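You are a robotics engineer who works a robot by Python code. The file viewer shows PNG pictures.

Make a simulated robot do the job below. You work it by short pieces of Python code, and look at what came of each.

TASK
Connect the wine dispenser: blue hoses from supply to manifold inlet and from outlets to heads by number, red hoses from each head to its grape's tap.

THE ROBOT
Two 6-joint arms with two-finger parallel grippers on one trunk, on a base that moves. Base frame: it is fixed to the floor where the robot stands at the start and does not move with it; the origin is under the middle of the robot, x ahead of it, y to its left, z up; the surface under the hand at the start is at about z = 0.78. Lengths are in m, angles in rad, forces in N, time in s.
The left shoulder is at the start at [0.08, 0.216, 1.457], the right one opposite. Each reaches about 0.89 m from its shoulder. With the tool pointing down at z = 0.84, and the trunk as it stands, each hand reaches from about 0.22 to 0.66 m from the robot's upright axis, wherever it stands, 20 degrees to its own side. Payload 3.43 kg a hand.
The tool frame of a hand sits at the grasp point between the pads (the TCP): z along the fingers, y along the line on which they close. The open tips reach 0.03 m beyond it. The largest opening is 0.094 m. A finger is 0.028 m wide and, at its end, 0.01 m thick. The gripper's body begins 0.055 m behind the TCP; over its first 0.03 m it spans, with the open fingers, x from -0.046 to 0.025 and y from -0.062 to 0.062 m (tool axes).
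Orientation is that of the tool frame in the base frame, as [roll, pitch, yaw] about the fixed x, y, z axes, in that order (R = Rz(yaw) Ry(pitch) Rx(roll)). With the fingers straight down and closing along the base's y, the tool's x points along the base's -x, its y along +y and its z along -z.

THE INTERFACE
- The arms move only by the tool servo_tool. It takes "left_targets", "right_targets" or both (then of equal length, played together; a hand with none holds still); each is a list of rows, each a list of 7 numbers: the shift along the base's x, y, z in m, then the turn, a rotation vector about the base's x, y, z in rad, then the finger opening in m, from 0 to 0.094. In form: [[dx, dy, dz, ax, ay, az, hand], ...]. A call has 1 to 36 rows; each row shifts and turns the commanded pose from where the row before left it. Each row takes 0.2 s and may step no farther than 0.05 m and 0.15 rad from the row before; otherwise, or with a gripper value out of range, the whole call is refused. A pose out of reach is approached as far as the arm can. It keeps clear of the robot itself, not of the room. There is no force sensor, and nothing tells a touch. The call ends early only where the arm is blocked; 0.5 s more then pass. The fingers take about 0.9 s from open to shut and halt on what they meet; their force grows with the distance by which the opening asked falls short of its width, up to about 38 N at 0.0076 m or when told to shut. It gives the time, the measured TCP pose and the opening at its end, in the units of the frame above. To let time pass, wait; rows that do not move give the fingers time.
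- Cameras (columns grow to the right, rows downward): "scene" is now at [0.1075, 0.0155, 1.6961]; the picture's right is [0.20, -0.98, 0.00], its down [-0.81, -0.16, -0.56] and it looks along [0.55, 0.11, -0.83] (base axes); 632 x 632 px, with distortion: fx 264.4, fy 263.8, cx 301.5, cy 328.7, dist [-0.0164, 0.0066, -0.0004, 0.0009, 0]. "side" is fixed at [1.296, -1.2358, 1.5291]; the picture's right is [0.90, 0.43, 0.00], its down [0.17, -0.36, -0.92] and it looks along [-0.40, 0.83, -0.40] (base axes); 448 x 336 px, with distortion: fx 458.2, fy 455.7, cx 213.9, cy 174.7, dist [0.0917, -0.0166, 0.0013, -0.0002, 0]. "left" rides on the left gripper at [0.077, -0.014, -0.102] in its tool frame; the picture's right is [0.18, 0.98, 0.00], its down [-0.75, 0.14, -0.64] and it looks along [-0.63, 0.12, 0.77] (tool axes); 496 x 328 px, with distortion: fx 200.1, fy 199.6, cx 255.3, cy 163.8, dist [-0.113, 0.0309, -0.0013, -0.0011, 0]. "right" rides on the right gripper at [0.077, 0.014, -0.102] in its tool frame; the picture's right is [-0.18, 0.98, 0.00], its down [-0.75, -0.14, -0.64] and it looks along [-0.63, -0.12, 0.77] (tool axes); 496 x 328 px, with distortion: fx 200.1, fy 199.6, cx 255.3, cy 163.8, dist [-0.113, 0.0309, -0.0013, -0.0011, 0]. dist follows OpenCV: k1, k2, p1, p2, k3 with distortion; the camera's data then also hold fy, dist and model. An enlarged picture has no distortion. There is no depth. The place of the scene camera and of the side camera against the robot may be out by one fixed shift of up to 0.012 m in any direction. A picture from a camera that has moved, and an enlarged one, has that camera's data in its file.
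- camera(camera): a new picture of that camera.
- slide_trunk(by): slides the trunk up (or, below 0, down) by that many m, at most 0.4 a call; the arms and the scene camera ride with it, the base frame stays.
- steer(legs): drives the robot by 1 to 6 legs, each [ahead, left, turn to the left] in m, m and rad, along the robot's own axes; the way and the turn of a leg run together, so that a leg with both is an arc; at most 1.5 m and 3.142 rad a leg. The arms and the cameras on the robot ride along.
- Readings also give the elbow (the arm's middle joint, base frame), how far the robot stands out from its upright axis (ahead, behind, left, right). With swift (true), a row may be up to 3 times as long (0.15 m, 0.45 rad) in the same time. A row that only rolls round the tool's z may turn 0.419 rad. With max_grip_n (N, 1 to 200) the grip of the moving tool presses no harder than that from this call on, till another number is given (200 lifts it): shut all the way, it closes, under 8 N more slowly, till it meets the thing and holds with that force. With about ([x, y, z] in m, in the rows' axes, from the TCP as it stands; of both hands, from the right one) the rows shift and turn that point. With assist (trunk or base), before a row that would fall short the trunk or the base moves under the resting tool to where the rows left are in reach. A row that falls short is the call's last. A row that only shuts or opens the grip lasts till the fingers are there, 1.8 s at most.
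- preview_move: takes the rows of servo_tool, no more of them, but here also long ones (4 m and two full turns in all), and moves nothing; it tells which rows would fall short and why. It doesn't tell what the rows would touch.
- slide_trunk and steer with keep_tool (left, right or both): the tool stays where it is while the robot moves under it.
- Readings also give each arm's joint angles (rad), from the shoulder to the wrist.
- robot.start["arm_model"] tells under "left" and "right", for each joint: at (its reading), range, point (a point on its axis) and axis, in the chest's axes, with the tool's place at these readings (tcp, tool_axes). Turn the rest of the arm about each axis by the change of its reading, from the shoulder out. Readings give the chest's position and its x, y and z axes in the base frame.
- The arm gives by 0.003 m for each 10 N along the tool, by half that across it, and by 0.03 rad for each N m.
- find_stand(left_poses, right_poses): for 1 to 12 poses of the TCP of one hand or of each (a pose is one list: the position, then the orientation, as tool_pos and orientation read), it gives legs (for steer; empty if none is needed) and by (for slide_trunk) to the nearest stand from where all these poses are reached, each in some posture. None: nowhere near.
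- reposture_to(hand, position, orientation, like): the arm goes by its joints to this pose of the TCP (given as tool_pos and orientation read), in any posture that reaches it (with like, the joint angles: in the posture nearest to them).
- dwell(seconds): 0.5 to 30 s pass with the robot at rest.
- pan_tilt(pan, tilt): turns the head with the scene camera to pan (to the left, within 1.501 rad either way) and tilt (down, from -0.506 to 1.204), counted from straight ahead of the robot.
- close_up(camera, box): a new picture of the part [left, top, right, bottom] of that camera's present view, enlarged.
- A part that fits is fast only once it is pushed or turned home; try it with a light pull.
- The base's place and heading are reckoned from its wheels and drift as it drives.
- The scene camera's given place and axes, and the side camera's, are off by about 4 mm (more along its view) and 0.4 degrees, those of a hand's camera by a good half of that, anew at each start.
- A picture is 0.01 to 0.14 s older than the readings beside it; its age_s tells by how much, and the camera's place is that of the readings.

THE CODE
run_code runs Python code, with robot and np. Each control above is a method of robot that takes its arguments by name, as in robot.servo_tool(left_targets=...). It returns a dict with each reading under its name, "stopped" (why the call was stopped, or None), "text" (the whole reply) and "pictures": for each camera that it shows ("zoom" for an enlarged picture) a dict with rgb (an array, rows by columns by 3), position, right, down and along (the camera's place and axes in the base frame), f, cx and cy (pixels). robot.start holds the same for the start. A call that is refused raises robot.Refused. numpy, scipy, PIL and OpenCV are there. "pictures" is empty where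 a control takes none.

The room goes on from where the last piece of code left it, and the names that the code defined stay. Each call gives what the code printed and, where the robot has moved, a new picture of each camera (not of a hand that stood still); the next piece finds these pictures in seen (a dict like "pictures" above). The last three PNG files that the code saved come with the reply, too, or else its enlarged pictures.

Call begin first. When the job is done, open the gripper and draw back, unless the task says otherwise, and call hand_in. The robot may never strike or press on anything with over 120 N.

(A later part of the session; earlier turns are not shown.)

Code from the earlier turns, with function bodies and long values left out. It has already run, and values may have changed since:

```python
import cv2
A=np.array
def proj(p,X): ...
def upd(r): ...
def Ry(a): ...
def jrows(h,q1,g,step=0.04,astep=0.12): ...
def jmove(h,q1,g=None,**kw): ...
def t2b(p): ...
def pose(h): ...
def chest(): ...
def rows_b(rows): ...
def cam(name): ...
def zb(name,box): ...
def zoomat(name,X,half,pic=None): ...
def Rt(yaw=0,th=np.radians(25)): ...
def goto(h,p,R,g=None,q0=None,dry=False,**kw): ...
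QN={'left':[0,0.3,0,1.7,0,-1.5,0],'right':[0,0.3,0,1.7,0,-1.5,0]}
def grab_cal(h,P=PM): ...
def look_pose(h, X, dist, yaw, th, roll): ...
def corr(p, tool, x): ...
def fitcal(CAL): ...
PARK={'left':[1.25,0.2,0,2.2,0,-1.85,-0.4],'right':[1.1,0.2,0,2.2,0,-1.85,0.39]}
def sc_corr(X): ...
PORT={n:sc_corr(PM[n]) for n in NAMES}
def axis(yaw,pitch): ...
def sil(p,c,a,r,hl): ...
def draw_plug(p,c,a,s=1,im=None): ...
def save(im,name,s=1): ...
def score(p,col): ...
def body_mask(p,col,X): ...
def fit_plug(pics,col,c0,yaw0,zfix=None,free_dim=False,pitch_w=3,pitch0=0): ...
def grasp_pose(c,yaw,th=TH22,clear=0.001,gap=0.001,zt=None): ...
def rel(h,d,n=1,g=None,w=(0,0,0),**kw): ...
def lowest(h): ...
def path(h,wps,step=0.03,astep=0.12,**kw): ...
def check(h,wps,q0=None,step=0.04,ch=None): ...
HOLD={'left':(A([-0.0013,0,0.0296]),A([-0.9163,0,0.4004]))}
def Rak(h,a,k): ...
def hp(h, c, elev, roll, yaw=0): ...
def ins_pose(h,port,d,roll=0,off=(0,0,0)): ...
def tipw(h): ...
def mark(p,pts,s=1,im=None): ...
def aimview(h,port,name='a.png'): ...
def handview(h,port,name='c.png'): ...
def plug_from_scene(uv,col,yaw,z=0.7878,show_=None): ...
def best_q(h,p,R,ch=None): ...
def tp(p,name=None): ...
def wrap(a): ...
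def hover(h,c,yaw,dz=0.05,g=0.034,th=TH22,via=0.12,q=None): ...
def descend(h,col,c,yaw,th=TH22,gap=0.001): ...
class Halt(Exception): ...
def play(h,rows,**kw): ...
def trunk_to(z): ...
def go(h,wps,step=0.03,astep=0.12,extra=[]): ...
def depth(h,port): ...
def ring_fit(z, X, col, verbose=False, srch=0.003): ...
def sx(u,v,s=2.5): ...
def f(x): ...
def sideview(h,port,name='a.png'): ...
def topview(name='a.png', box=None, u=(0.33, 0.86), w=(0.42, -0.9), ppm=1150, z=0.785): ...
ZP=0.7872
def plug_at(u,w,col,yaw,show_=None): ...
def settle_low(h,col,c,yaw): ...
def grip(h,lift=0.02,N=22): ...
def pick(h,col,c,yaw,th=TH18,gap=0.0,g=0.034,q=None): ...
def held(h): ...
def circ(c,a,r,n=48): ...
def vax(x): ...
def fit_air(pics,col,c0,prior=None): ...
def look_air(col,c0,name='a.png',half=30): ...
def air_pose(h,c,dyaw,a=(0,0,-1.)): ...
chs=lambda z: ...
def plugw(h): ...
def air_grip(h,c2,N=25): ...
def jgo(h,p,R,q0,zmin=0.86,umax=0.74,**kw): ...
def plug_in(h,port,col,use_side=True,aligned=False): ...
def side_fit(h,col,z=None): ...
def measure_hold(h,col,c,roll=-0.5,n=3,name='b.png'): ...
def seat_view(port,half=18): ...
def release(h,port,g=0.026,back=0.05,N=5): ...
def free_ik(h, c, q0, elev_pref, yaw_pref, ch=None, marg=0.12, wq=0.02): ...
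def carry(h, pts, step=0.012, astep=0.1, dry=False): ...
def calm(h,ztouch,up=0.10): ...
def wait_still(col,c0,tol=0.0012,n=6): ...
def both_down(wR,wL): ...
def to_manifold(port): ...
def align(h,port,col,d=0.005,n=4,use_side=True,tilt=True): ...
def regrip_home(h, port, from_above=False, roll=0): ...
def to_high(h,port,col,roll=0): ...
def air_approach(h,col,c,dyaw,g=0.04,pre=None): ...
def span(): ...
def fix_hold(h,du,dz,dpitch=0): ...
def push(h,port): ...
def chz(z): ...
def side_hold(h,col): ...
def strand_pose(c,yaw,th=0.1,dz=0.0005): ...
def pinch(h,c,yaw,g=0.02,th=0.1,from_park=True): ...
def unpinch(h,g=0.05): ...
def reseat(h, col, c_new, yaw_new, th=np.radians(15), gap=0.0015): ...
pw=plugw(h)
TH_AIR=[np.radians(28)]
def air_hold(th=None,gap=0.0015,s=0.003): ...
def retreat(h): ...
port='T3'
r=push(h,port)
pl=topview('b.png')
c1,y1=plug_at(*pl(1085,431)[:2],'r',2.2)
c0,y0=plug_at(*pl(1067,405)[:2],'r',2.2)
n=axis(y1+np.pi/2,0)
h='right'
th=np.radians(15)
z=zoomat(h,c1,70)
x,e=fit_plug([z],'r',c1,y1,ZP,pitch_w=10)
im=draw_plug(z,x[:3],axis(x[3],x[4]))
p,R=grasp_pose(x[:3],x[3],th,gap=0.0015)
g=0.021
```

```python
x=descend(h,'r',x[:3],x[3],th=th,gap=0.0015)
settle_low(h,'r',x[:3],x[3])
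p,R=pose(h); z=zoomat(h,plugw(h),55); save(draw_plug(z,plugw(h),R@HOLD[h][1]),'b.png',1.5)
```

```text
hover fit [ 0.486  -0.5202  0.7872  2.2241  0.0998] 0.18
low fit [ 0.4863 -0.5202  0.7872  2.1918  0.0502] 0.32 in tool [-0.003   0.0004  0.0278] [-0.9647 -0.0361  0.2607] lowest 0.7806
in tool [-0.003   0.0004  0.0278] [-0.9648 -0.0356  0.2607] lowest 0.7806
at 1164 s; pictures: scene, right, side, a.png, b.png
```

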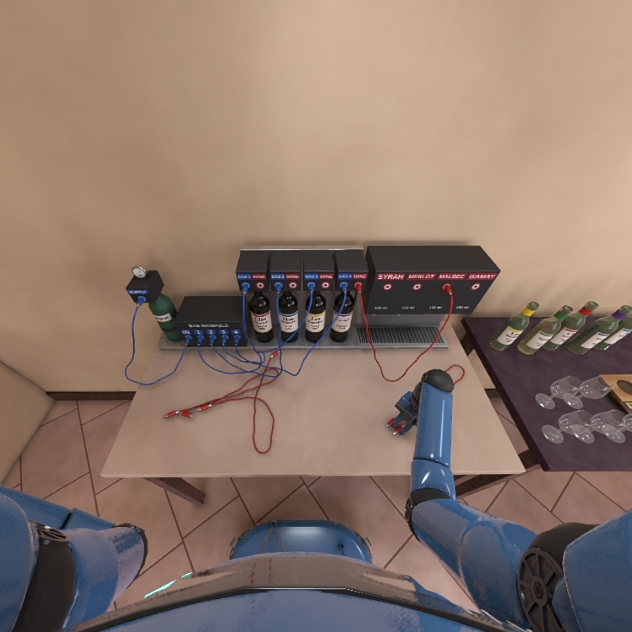

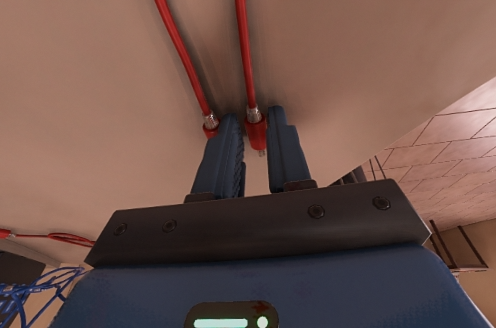

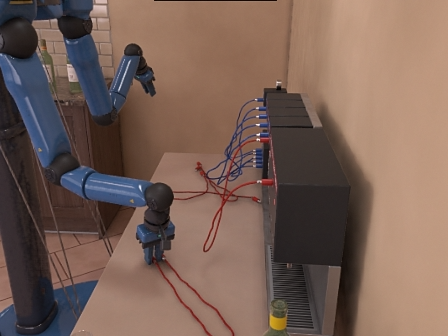

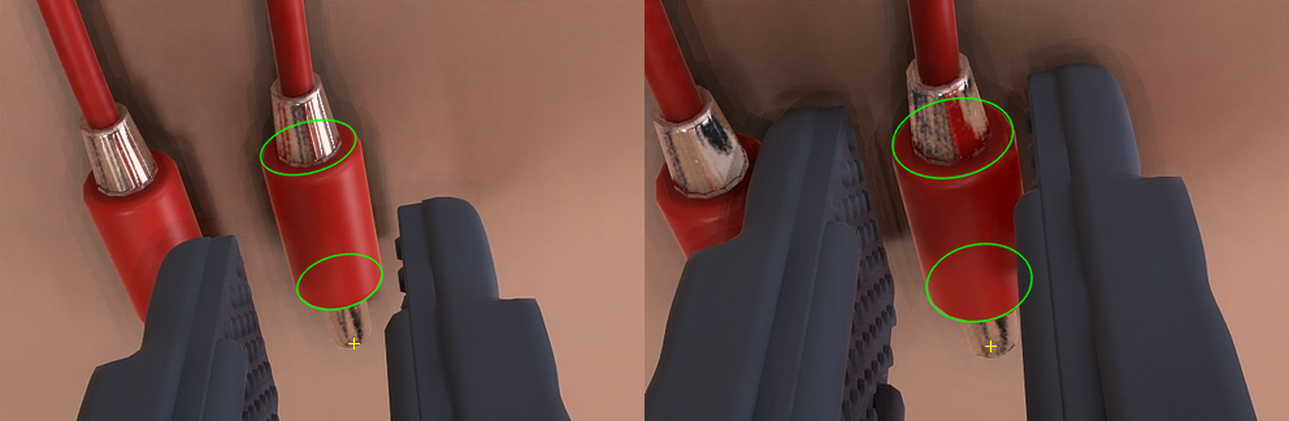

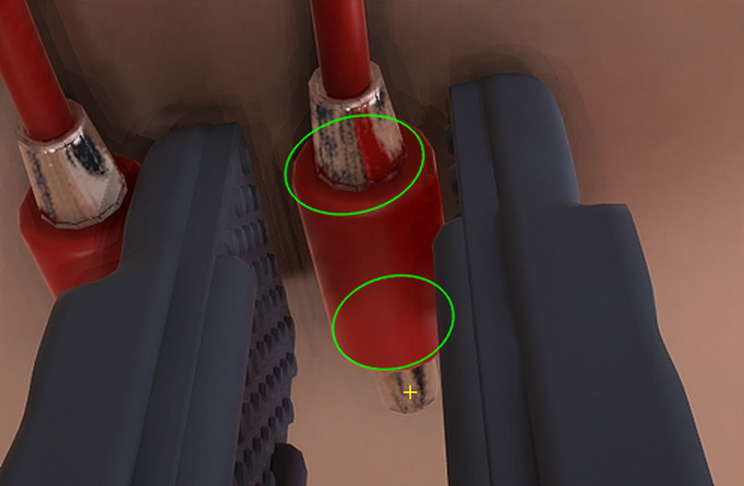

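```python
grip(h,N=25)
carry(h,[([0.50,-0.54,0.85],0.05,1.9),([0.54,-0.60,0.94],0.15,1.0),([0.57,-0.64,1.06],0.35,0.1)],step=0.02)
trunk_to(1.46)
carry(h,[([0.59,-0.64,1.32],0.8,-0.2),([0.60,-0.58,1.46],1.1,-0.1)],step=0.02)
```

```text
width 0.0134 0.0134
carry end q [ 0.66  0.27  0.    2.11  0.44 -1.88 -0.53] elev 0.35 yaw 0.1
carry end q [ 0.62  0.72  0.    2.45  0.69 -1.89  0.03] elev 1.01 yaw 0.03
at 1180 s; pictures: scene, right, left, side, b.png
```

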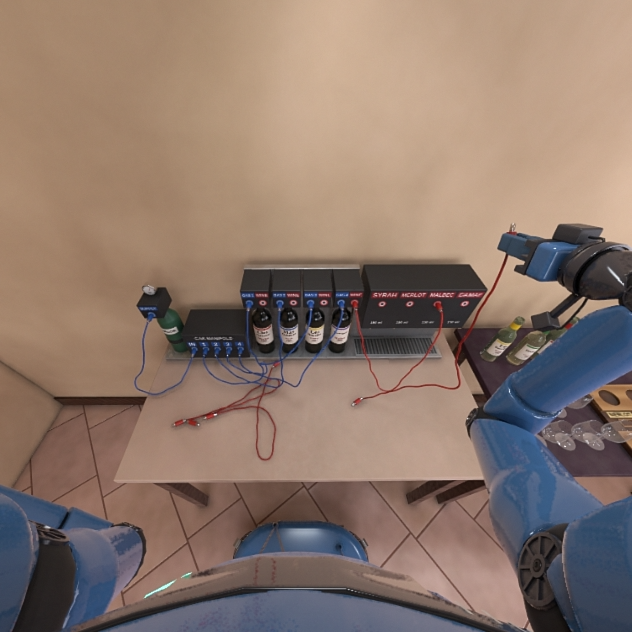

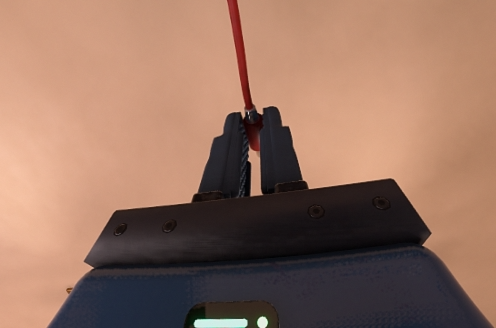

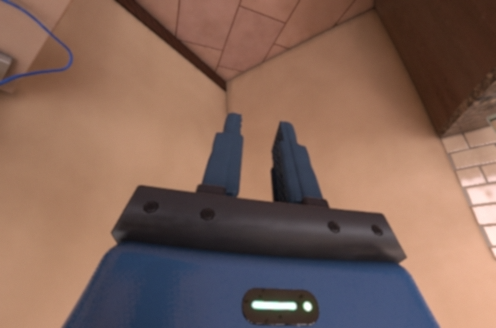

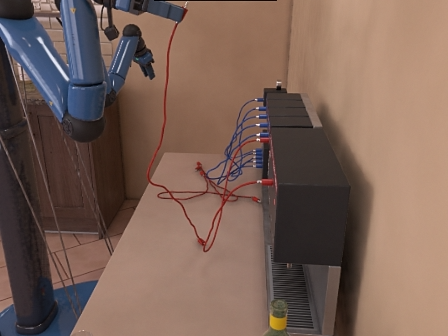

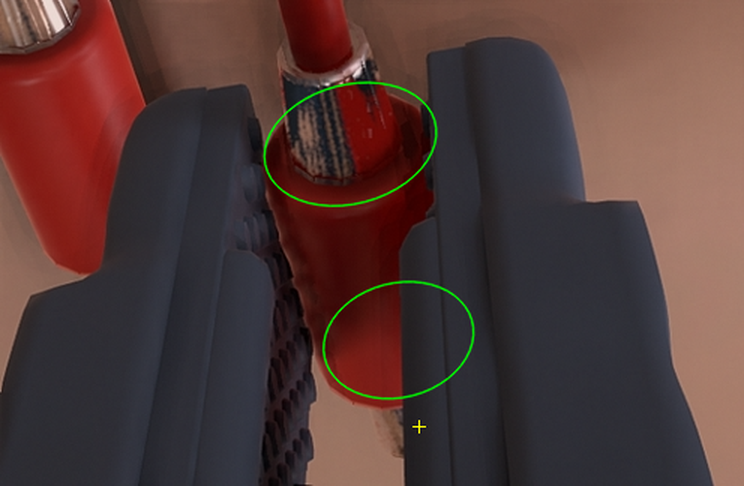

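```python
carry(h,[([0.60,-0.44,1.53],1.2,0.1),([0.615,-0.33,1.59],1.25,0.3),([0.615,-0.315,1.63],1.25,0.3)],step=0.012)
upd(robot.dwell(seconds=1))
calm(h,0.781+0.78,0.10)
pw=plugw(h); c=wait_still('r',pw-A([0.01,0.01,0.78]))
```

```text
carry end q [-0.12  1.06  0.    2.44  0.23 -1.89  0.08] elev 1.34 yaw 0.33
hanging [ 0.6046 -0.3139  0.8845] [ 0.0242 -0.0033 -0.9997] 0.91
hanging [ 0.6045 -0.3139  0.8845] [ 0.0165 -0.0045 -0.9999] 1.0
hanging [ 0.6045 -0.3139  0.8845] [ 0.0174 -0.0051 -0.9998] 0.99
hanging [ 0.6045 -0.3139  0.8846] [ 0.0169 -0.0049 -0.9998] 0.99
hanging [ 0.6045 -0.3139  0.8845] [ 0.0174 -0.0051 -0.9998] 0.99
hanging [ 0.6045 -0.3139  0.8845] [ 0.0165 -0.0045 -0.9999] 1.0
hanging [ 0.6045 -0.3139  0.8845] [ 0.0164 -0.0033 -0.9999] 0.99
hanging [ 0.6045 -0.3139  0.8846] [ 0.0168 -0.0037 -0.9999] 0.99
hanging [ 0.6045 -0.3139  0.8845] [ 0.0174 -0.0051 -0.9998] 0.99
hanging [ 0.6045 -0.3139  0.8846] [ 0.0166 -0.0053 -0.9998] 0.99
hanging [ 0.6045 -0.3139  0.8845] [ 0.0169 -0.0046 -0.9998] 1.0
hanging [ 0.6045 -0.3139  0.8845] [ 0.0161 -0.0028 -0.9999] 1.0
hanging [ 0.6045 -0.3139  0.8845] [ 0.0174 -0.0051 -0.9998] 0.99
Traceback (most recent call last):
  File "code136", line 4, in <module>
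    pw=plugw(h); c=wait_still('r',pw-A([0.01,0.01,0.78]))
                   ~~~~~~~~~~^^^^^^^^^^^^^^^^^^^^^^^^^^^^
  File "code68", line 13, in wait_still
    raise Halt('not still')
Halt: not still
at 1229 s; pictures: scene, right, side, b.png, a.png
```

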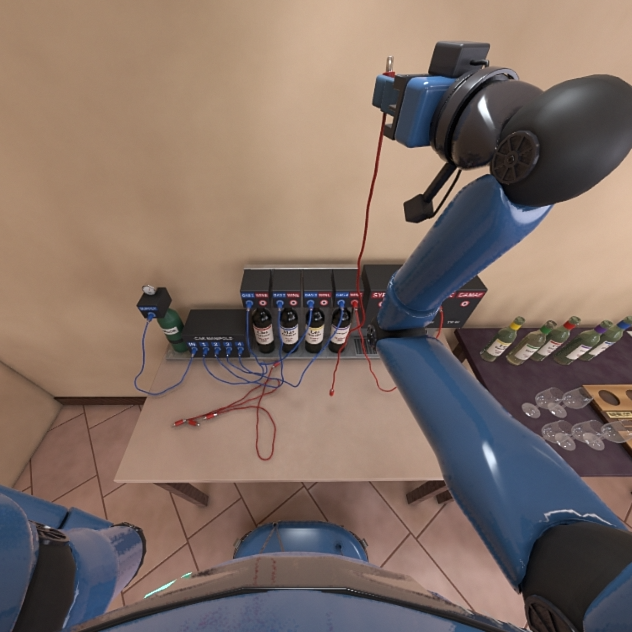

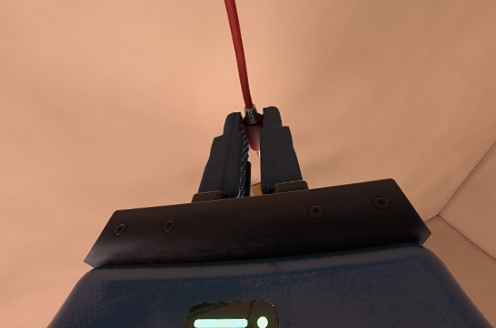

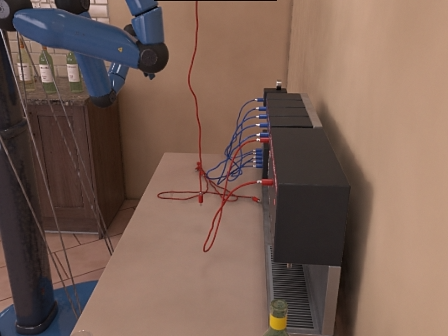

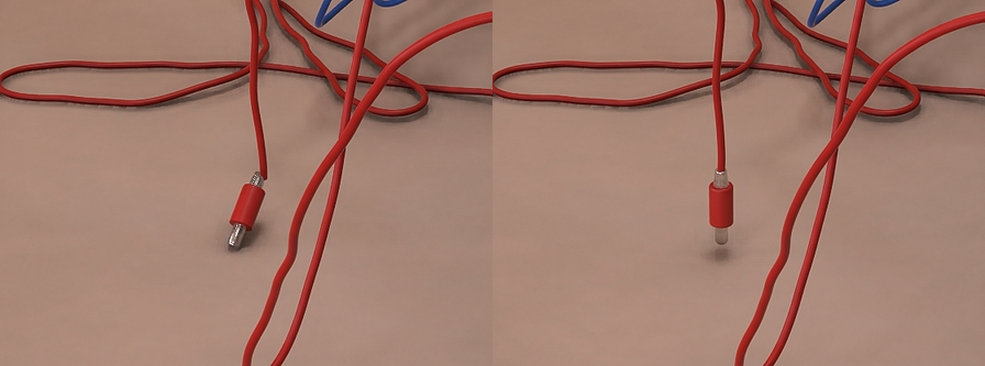

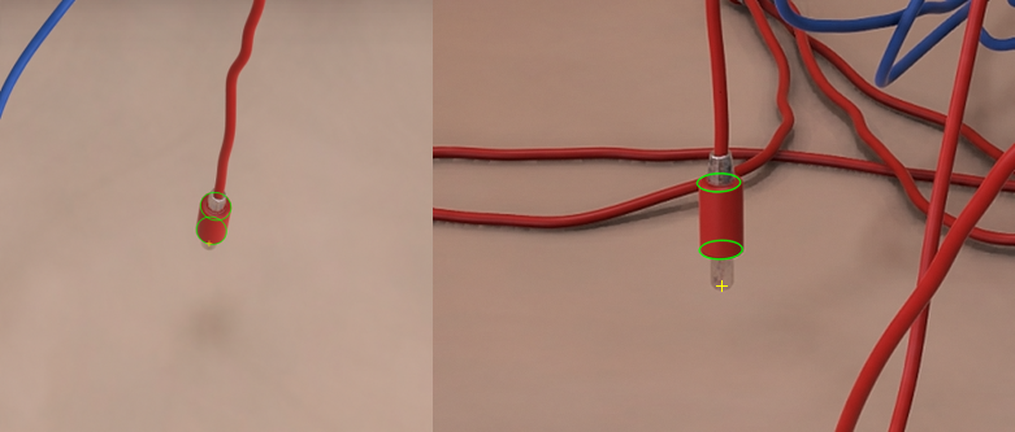

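```python
def wait_still(col,c0,tol=0.0012,n=5):
    c,a,e=look_air(col,c0,half=40)
    for i in range(n):
        upd(robot.dwell(seconds=0.55)); c1,a,e=look_air(col,c); d=np.linalg.norm(c1-c); c=c1
        if d<tol and (e<0.5 or d<0.0004): return c
        upd(robot.dwell(seconds=4)); c,a,e=look_air(col,c)
    raise Halt('not still')
c=A([0.6047,-0.3139,0.8845]); TH_AIR[0]=np.radians(25)
c2,e=air_approach('left','r',c,-1.15,pre=([0.46,-0.03,1.0],-1.3,[0.48,-0.17,0.99]))
```

```text
path z 1.0 u 0.487 w -0.03 0.446 [-0.35  0.2   0.    1.09  1.23 -0.76  1.62]
hand fit [ 0.6057 -0.3129  0.8842] [ 0.988   0.9526 -0.3265] 0.08
in tool [-0.0048 -0.0011  0.0236] wanted [-0.0053  0.      0.0226] 0.1
at 1242 s; pictures: scene, left, side, a.png
```

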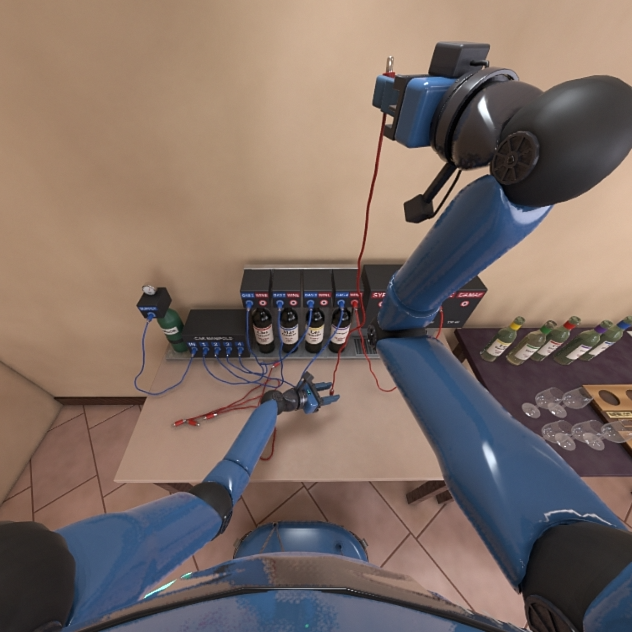

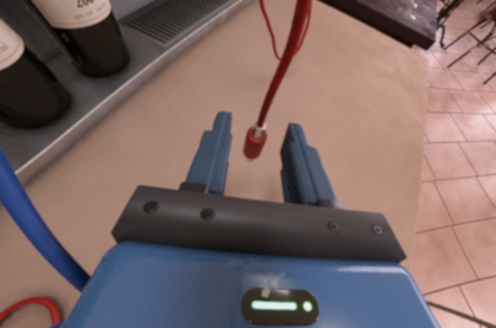

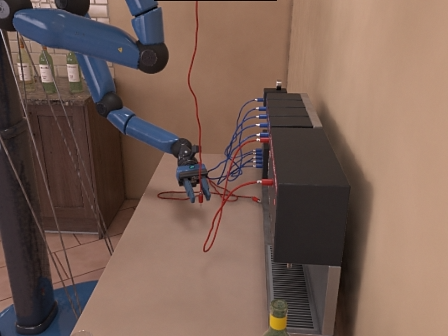

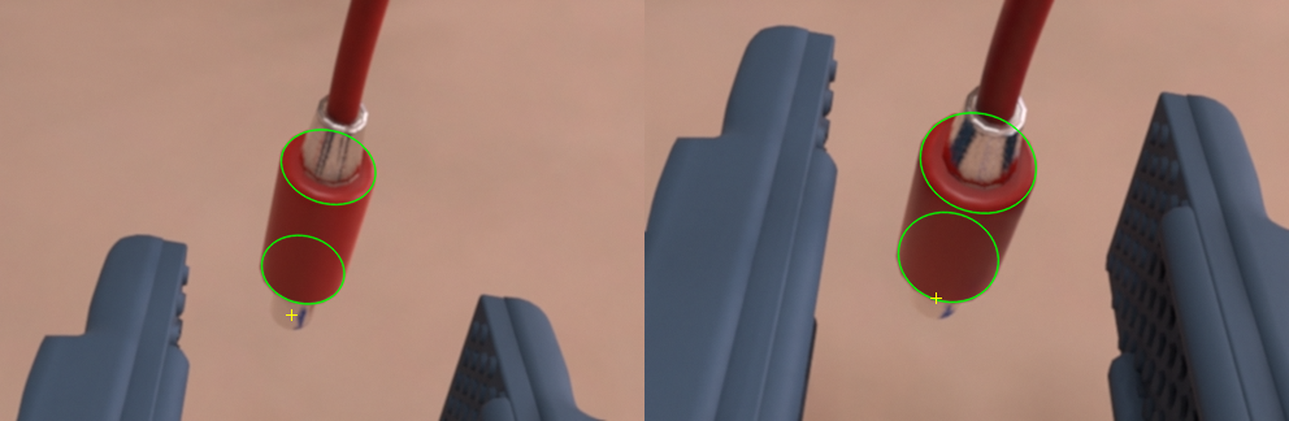

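```python
air_grip('left',c2)
carry('right',[([0.62,-0.36,1.50],1.1,0.25)],step=0.02); span()
go('left',[air_pose('left',[0.53,-0.24,0.97],-1.2)],step=0.02); held('left'); span()
carry('right',[([0.63,-0.46,1.36],0.8,0.0),([0.64,-0.52,1.22],0.55,-0.05)],step=0.02); span()
go('left',[air_pose('left',[0.50,-0.13,1.02],-1.3)],step=0.02); held('left'); span()
jgo('left',*hp('left',[0.60,-0.14,1.13],0.15,-0.1,-0.15),QN['left'],step=0.025); held('left'); span()
trunk_to(1.42)
h='left'; port='W2'; rl=-0.05; w=PORT[port][1]; z=PORT[port][2]
go(h,[hp(h,[0.68,w,z+0.02],0.05,rl,-0.03),ins_pose(h,port,0.03,rl,off=(0,0,0.005)),ins_pose(h,port,0.006,rl)],step=0.02,extra=[ins_pose(h,port,-0.03,rl)]); held(h); span()
ok=align(h,port,'r',use_side=False); print(ok)
sideview(h,port,'b.png'); handview(h,port,'a.png');
```

```text
width 0.0139
carry end q [ 0.17  0.81  0.    2.45  0.71 -1.89  0.09] elev 1.08 yaw 0.47
span 0.619
span 0.552
carry end q [ 0.27  0.33  0.    2.28  0.17 -1.8  -0.12] elev 0.55 yaw -0.05
span 0.39
span 0.461
span 0.39
span 0.37
align 0 move [2.16 0.78 1.5 ] ring [1.09 0.38] 35 tilt [0.005 0.007] hold [-0.0048  0.      0.0236] 
align 1 move [-1.68  0.91  1.16] ring [ 1.24 -1.01] 31 tilt [0.004 0.007] hold [-0.0048  0.      0.0236] 
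ring fit poor 4
align 2 move [-1.06 -0.9  -0.47] ring [0. 0.] 4 tilt [0.005 0.007] hold [-0.0048  0.      0.0236] 
ring fit poor 4
align 3 move [-1.   -0.81 -0.03] ring [0. 0.] 4 tilt [0.004 0.007] hold [-0.0048  0.      0.0236] 
True
side px/mm 11.82
at 1268 s; pictures: scene, right, left, side, b.png, a.png
```

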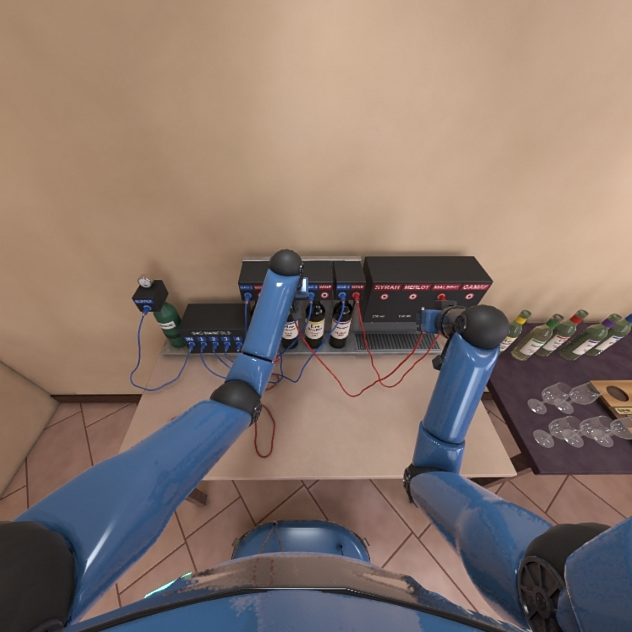

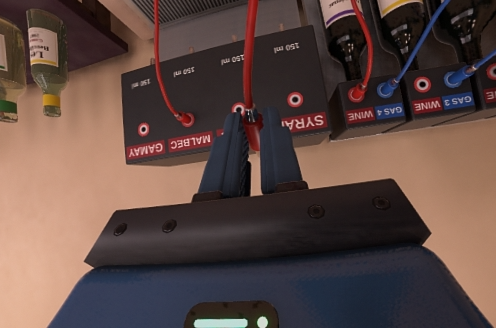

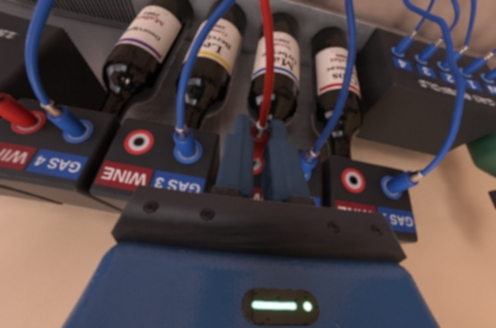

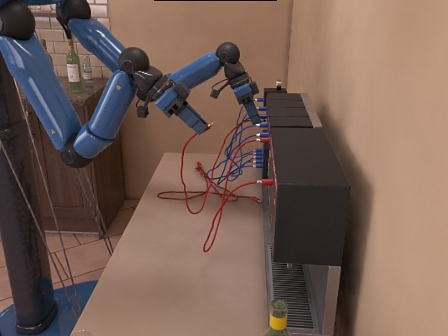

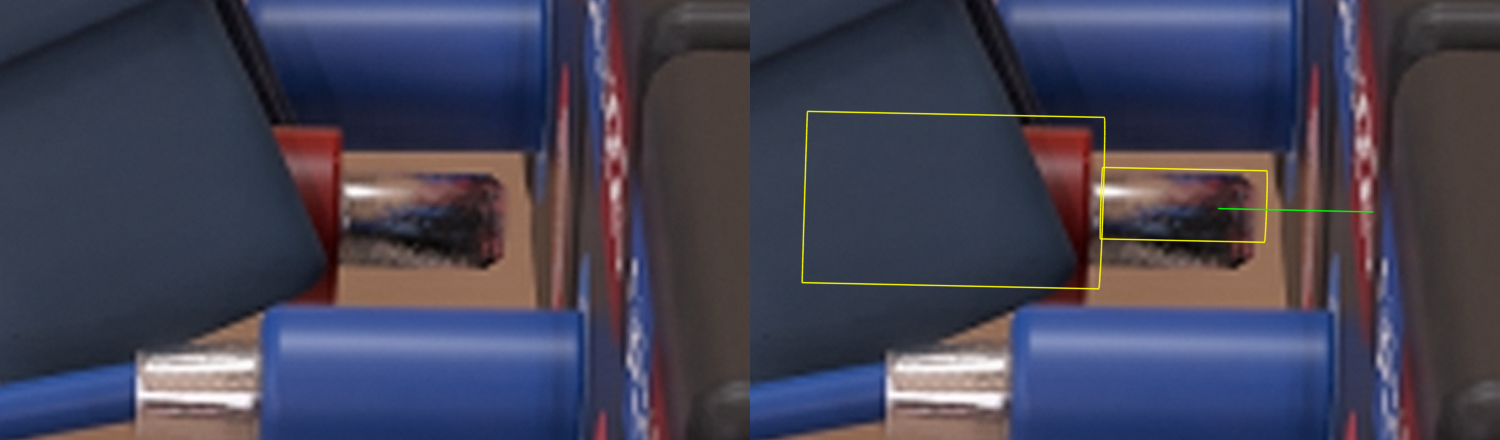

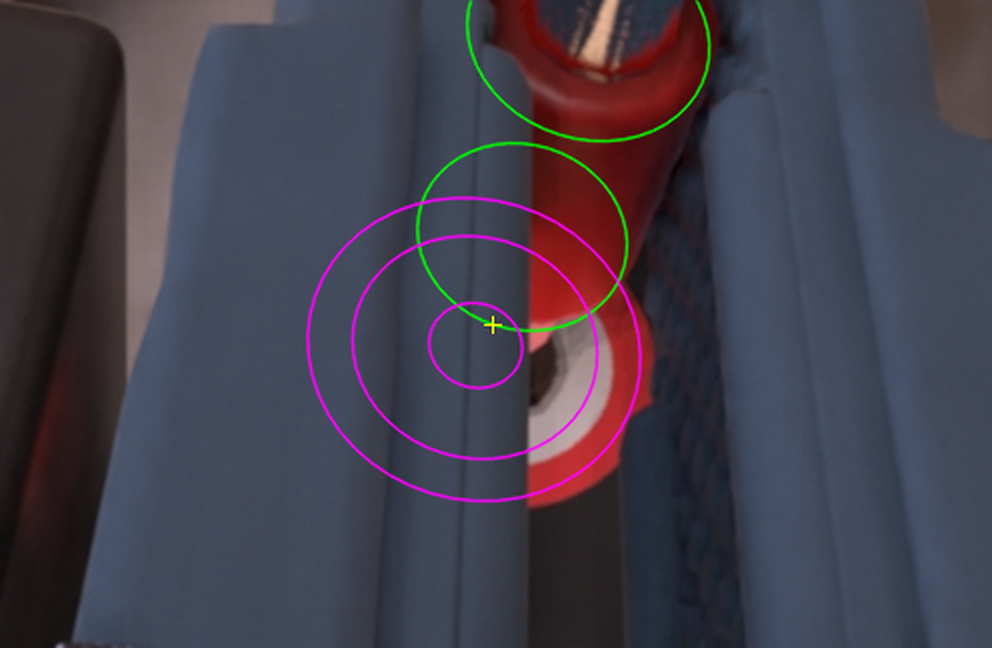

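```python
fix_hold(h,-1.1,-1.0)
rel(h,[0,0.0012,0.0005],2)
z=zoomat(h,PORT[port],41); X,k,ex=ring_fit(z,PORT[port],'r'); print(k,None if X is None else (X-tipw(h))*1000)
sideview(h,port,'b.png'); handview(h,port,'a.png');
```

```text
(array([-0.0033,  0.    ,  0.024 ]), array([-0.9086,  0.    ,  0.4176]))
2 [ 5.0958 17.1209  5.0004]
side px/mm 11.82
at 1268 s; pictures: scene, side, b.png, a.png
```

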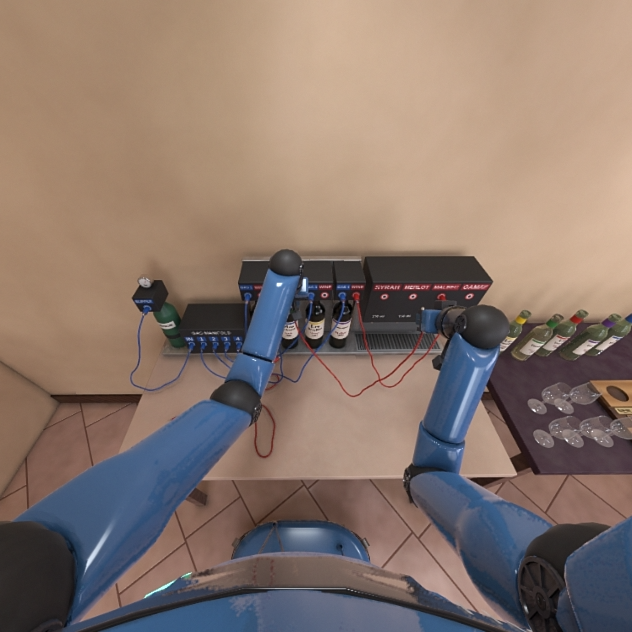

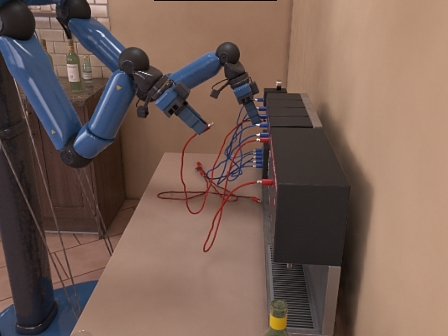

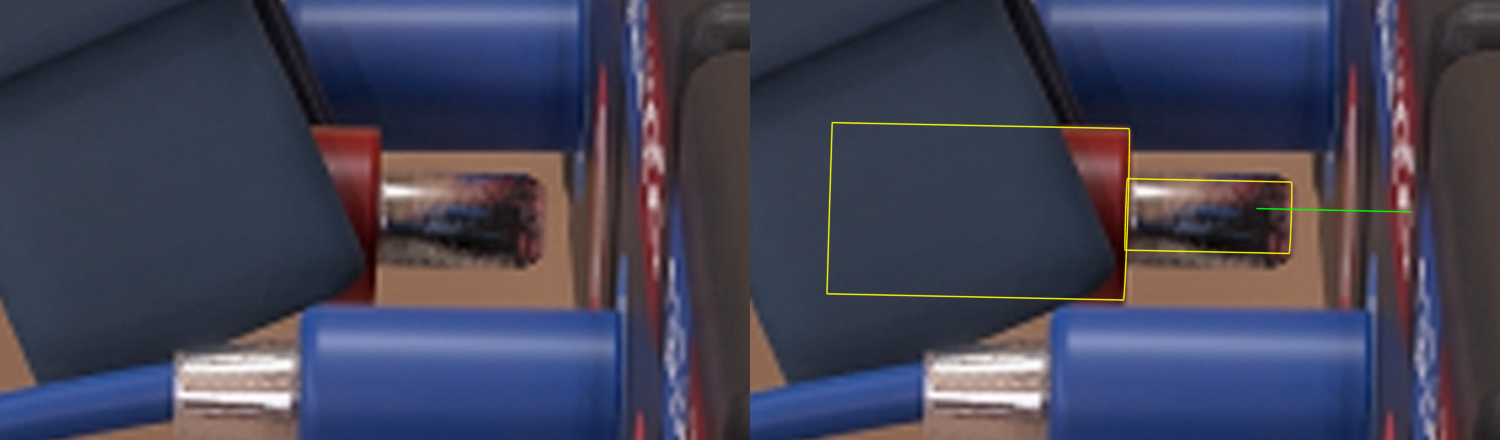

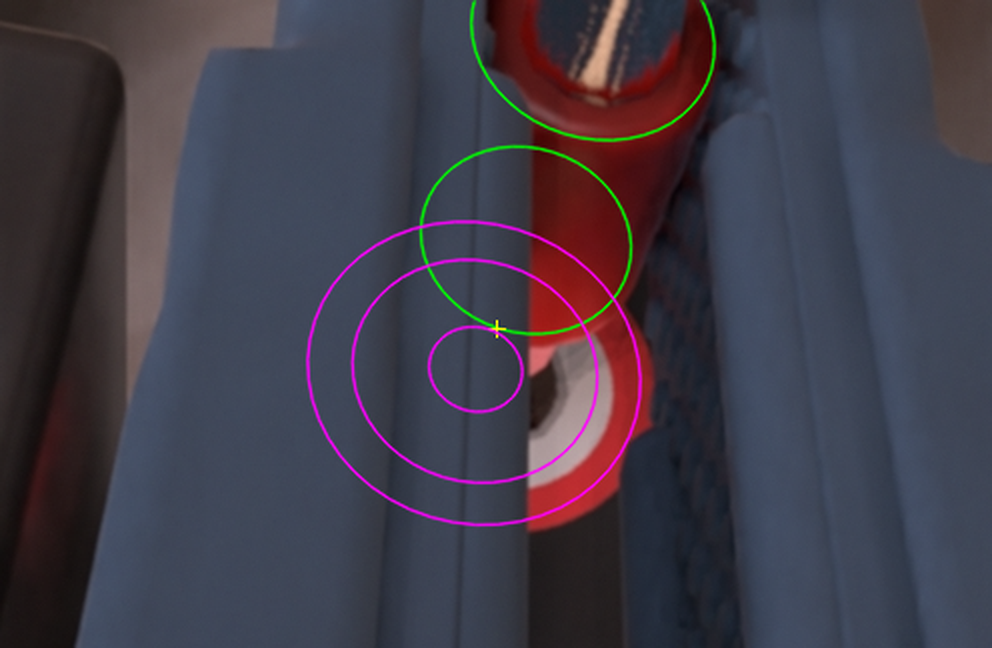

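```python
rel(h,[0,0.001,0.0005],2); rel(h,[0,0,0],1)
print(depth(h,port))
z=zoomat(h,PORT[port],41); X,k,ex=ring_fit(z,PORT[port],'r',srch=0.0022); print(k,None if X is None else (X-tipw(h))*1000)
sideview(h,port,'b.png'); handview(h,port,'a.png');
```

```text
[-6.224   1.7426 -1.4672]
25 [ 6.224  -0.6525  1.1947]
side px/mm 11.81
at 1269 s; pictures: scene, side, b.png, a.png
```

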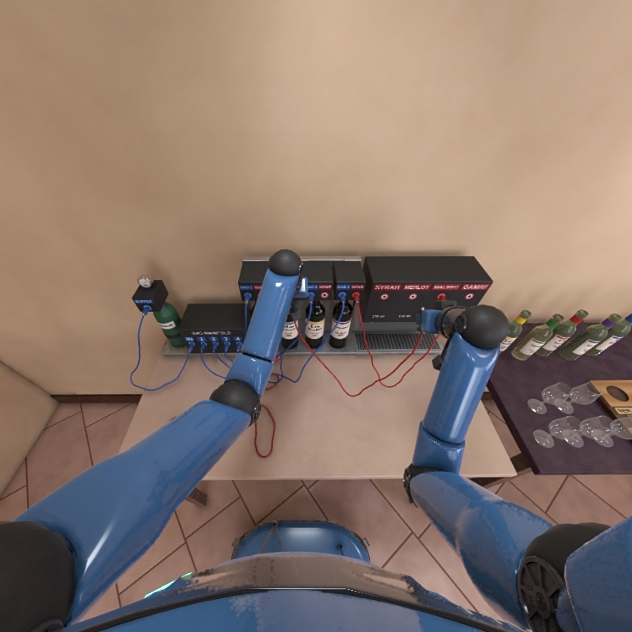

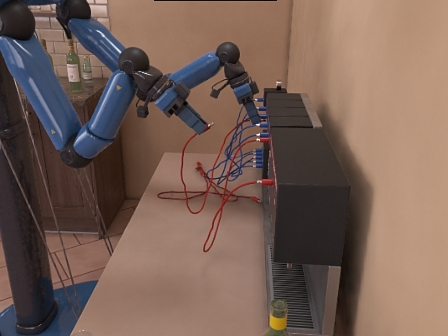

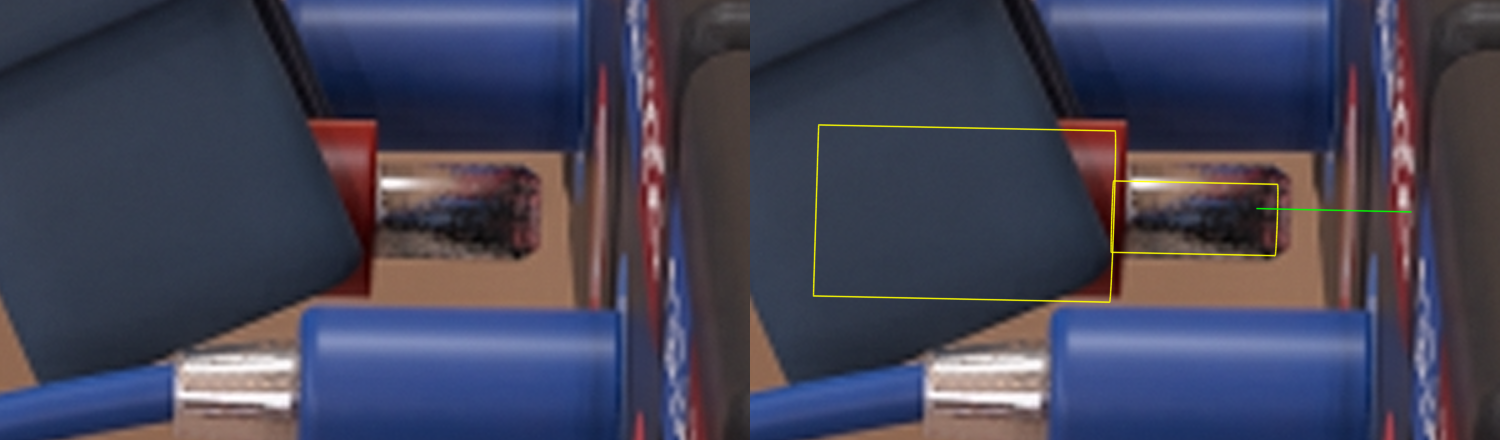

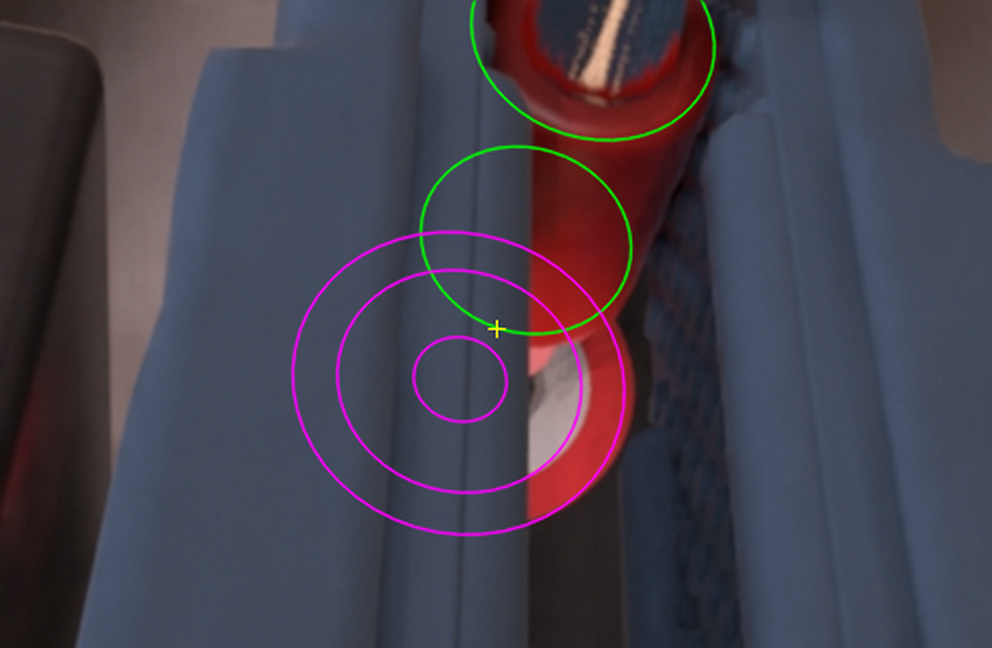

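```python
fix_hold(h,0.8,0.5)
rel(h,[0,-0.0004,0.0002],1)
r=push(h,port); print(r)
save(seat_view(port),'a.png',1.6)
```

```text
(array([-0.0043,  0.    ,  0.0239]), array([-0.9086,  0.    ,  0.4176]))
6.0: [4.2 1.5 0.5] | 15.0: [ 8.   1.3 -0.1] | 18.0: [12.9  2.2 -1.7] | 21.5: [12.8  0.8  0. ] | rest: [12.8  1.   0.1]
True
at 1275 s; pictures: scene, left, side, a.png
```

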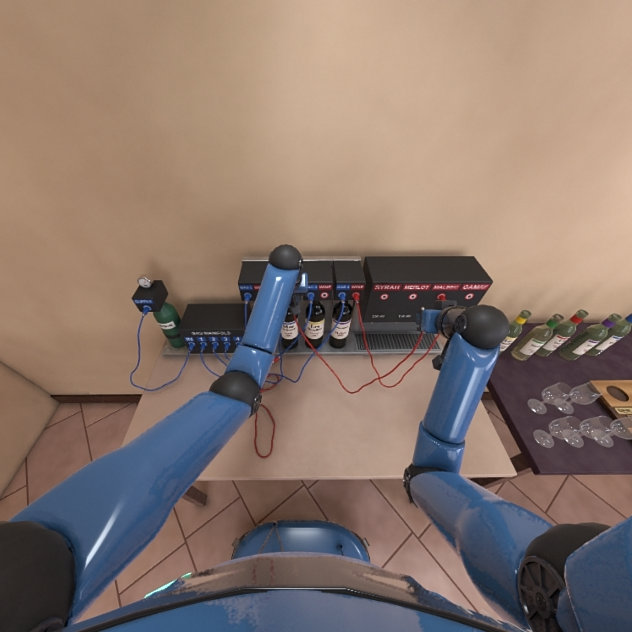

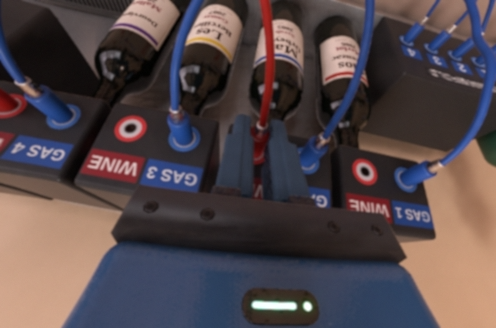

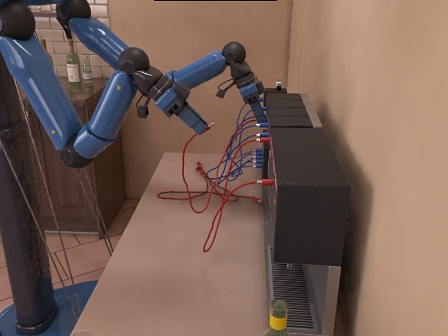

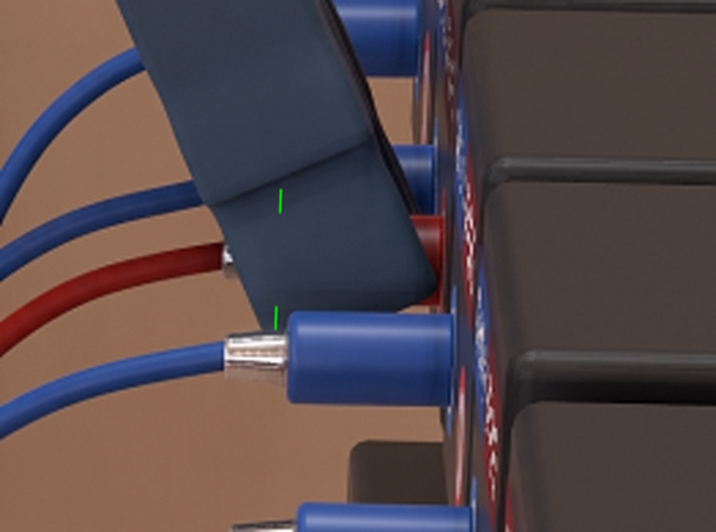

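```python
release(h,port,g=0.024)
import shutil; shutil.copy('a.png','c.png')
def retreat(h):
    p,R=pose(h); sg=1 if h=='left' else -1
    for tl in(0.25,0.4,0.55,0.7):
        wp=[(p+[-0.05,0.005*sg,0.015],Ry(-tl/2)@R),(p+[-0.12,0.04*sg,0.02],Ry(-tl)@R)]
        if check(h,wp)[0]: break
    go(h,wp,step=0.025)
    rows,P=jrows(h,PARK[h],0.026); print(P.min(0),P.max(0))
    if P[:,0].max()>0.72: raise Halt('retreat')
    jmove(h,PARK[h],0.026)
retreat('left'); held('right')
h='right'; port='T1'; rl=0.0; w=PORT[port][1]; z=PORT[port][2]
trunk_to(1.45)
go(h,[hp(h,[0.71,w,z+0.02],0.2,rl),ins_pose(h,port,0.03,rl),ins_pose(h,port,0.006,rl)],step=0.02,extra=[ins_pose(h,port,-0.03,rl)]); held(h)
ok=align(h,port,'r',use_side=False); print(ok)
sideview(h,port,'b.png'); handview(h,port,'a.png');
```

```text
light pull [12.   0.9 -0.4] 0.0145
[ 0.2884 -0.141   1.1092] [0.6492 0.4453 1.1977]
align 0 move [2.05 1.4  0.77] ring [0.99 0.07] 34 tilt [-0.005 -0.   ] hold [-0.003   0.      0.0278] 
align 1 move [-0.05  0.25  0.05] ring [ 0.85 -0.15] 41 tilt [-0.005 -0.   ] hold [-0.003   0.      0.0278] 
True
side px/mm 14.4
at 1293 s; pictures: scene, right, left, side, c.png, b.png, a.png
```

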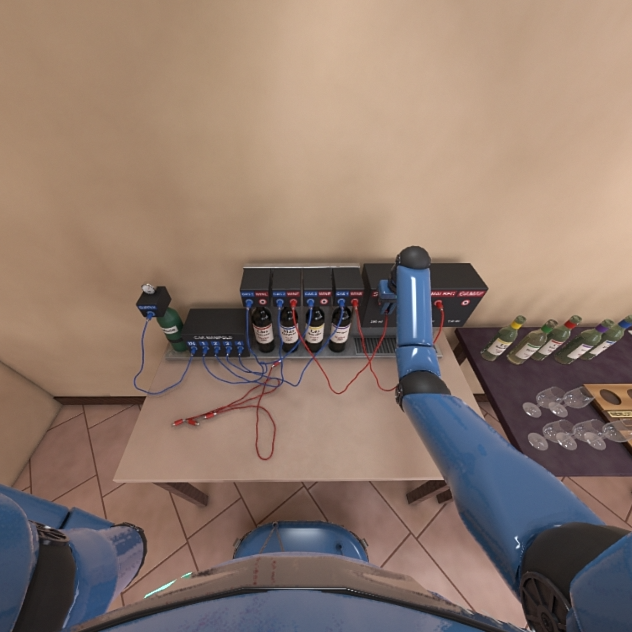

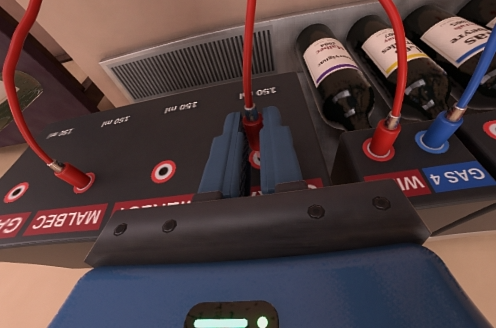

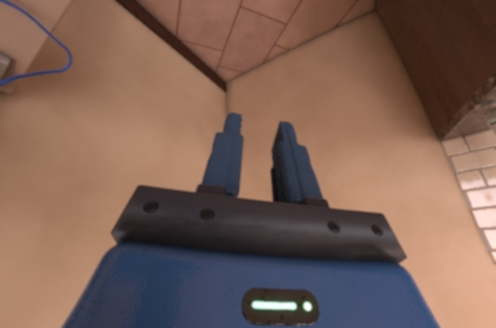

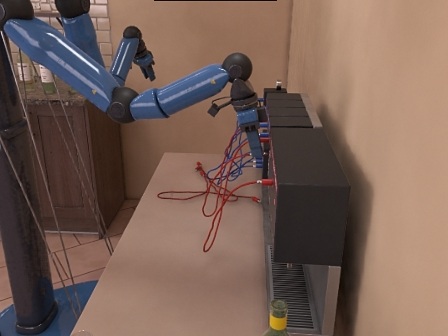

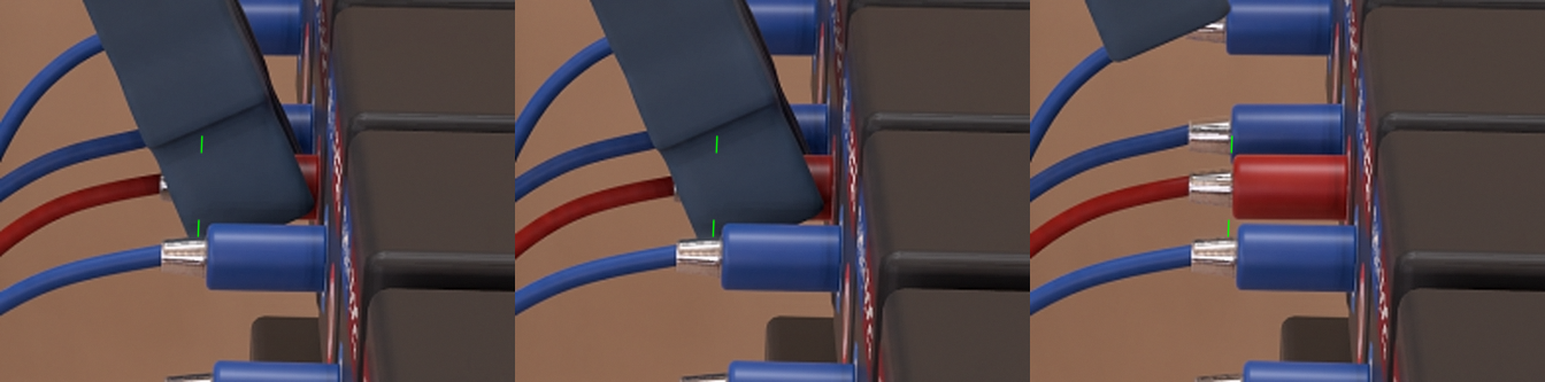

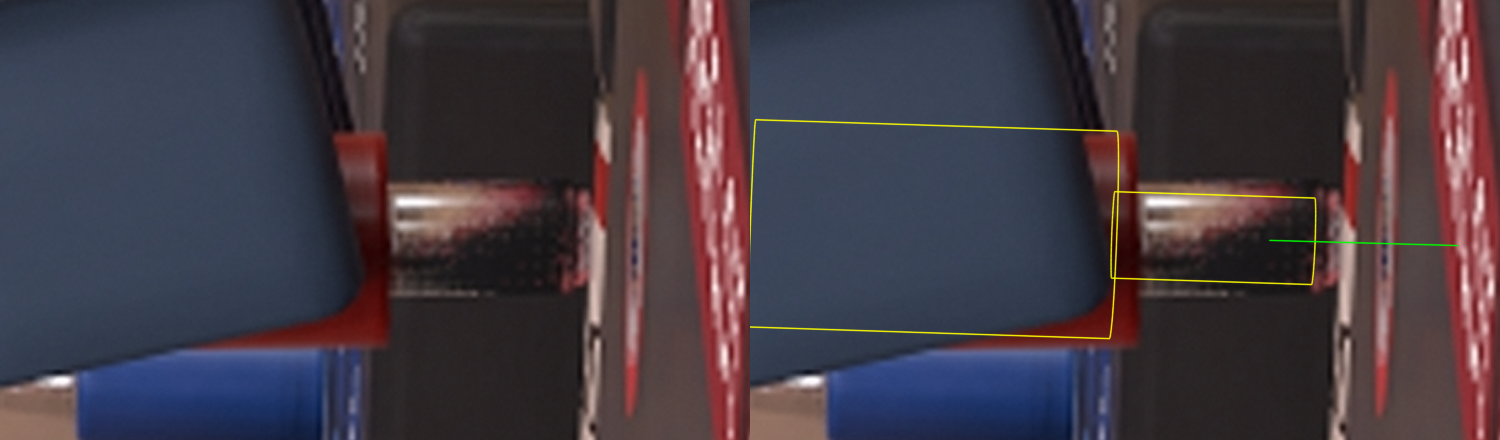

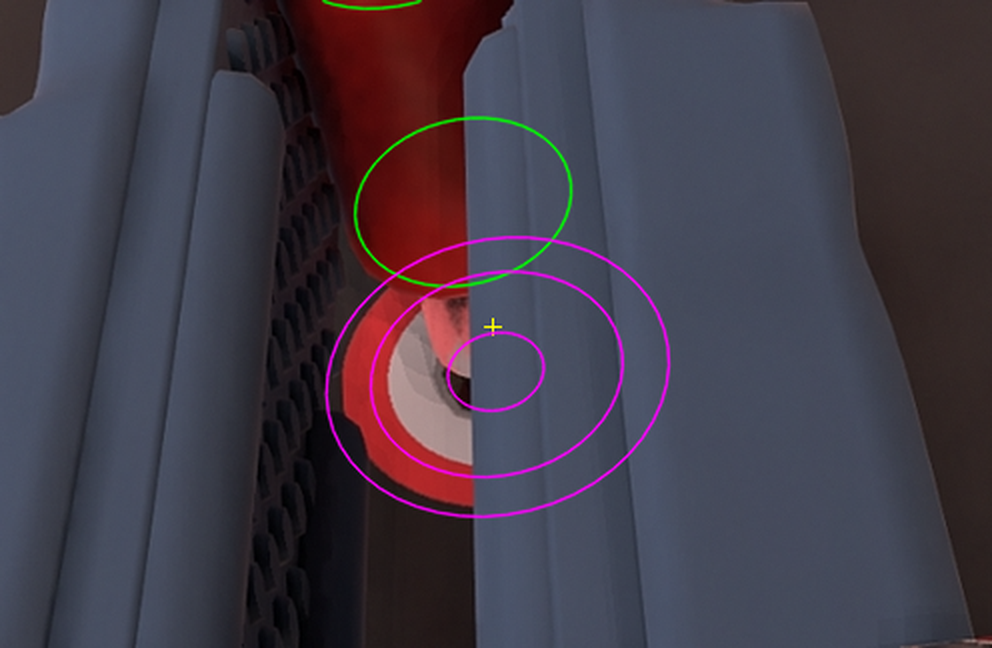

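```python
fix_hold(h,1.5,-0.2,0.025)
r=push(h,port); print(r)
save(seat_view(port),'a.png',1.6)
```

```text
(array([-0.0044,  0.    ,  0.0283]), array([-0.9716,  0.    ,  0.2367]))
6.0: [4.8 1.7 0.2] | 15.0: [ 9.5  1.6 -0.6] | 18.0: [14.   2.   0.2] | 21.5: [14.2  2.1  0.1] | rest: [14.2  2.   0.4]
True
at 1298 s; pictures: scene, right, side, a.png
```

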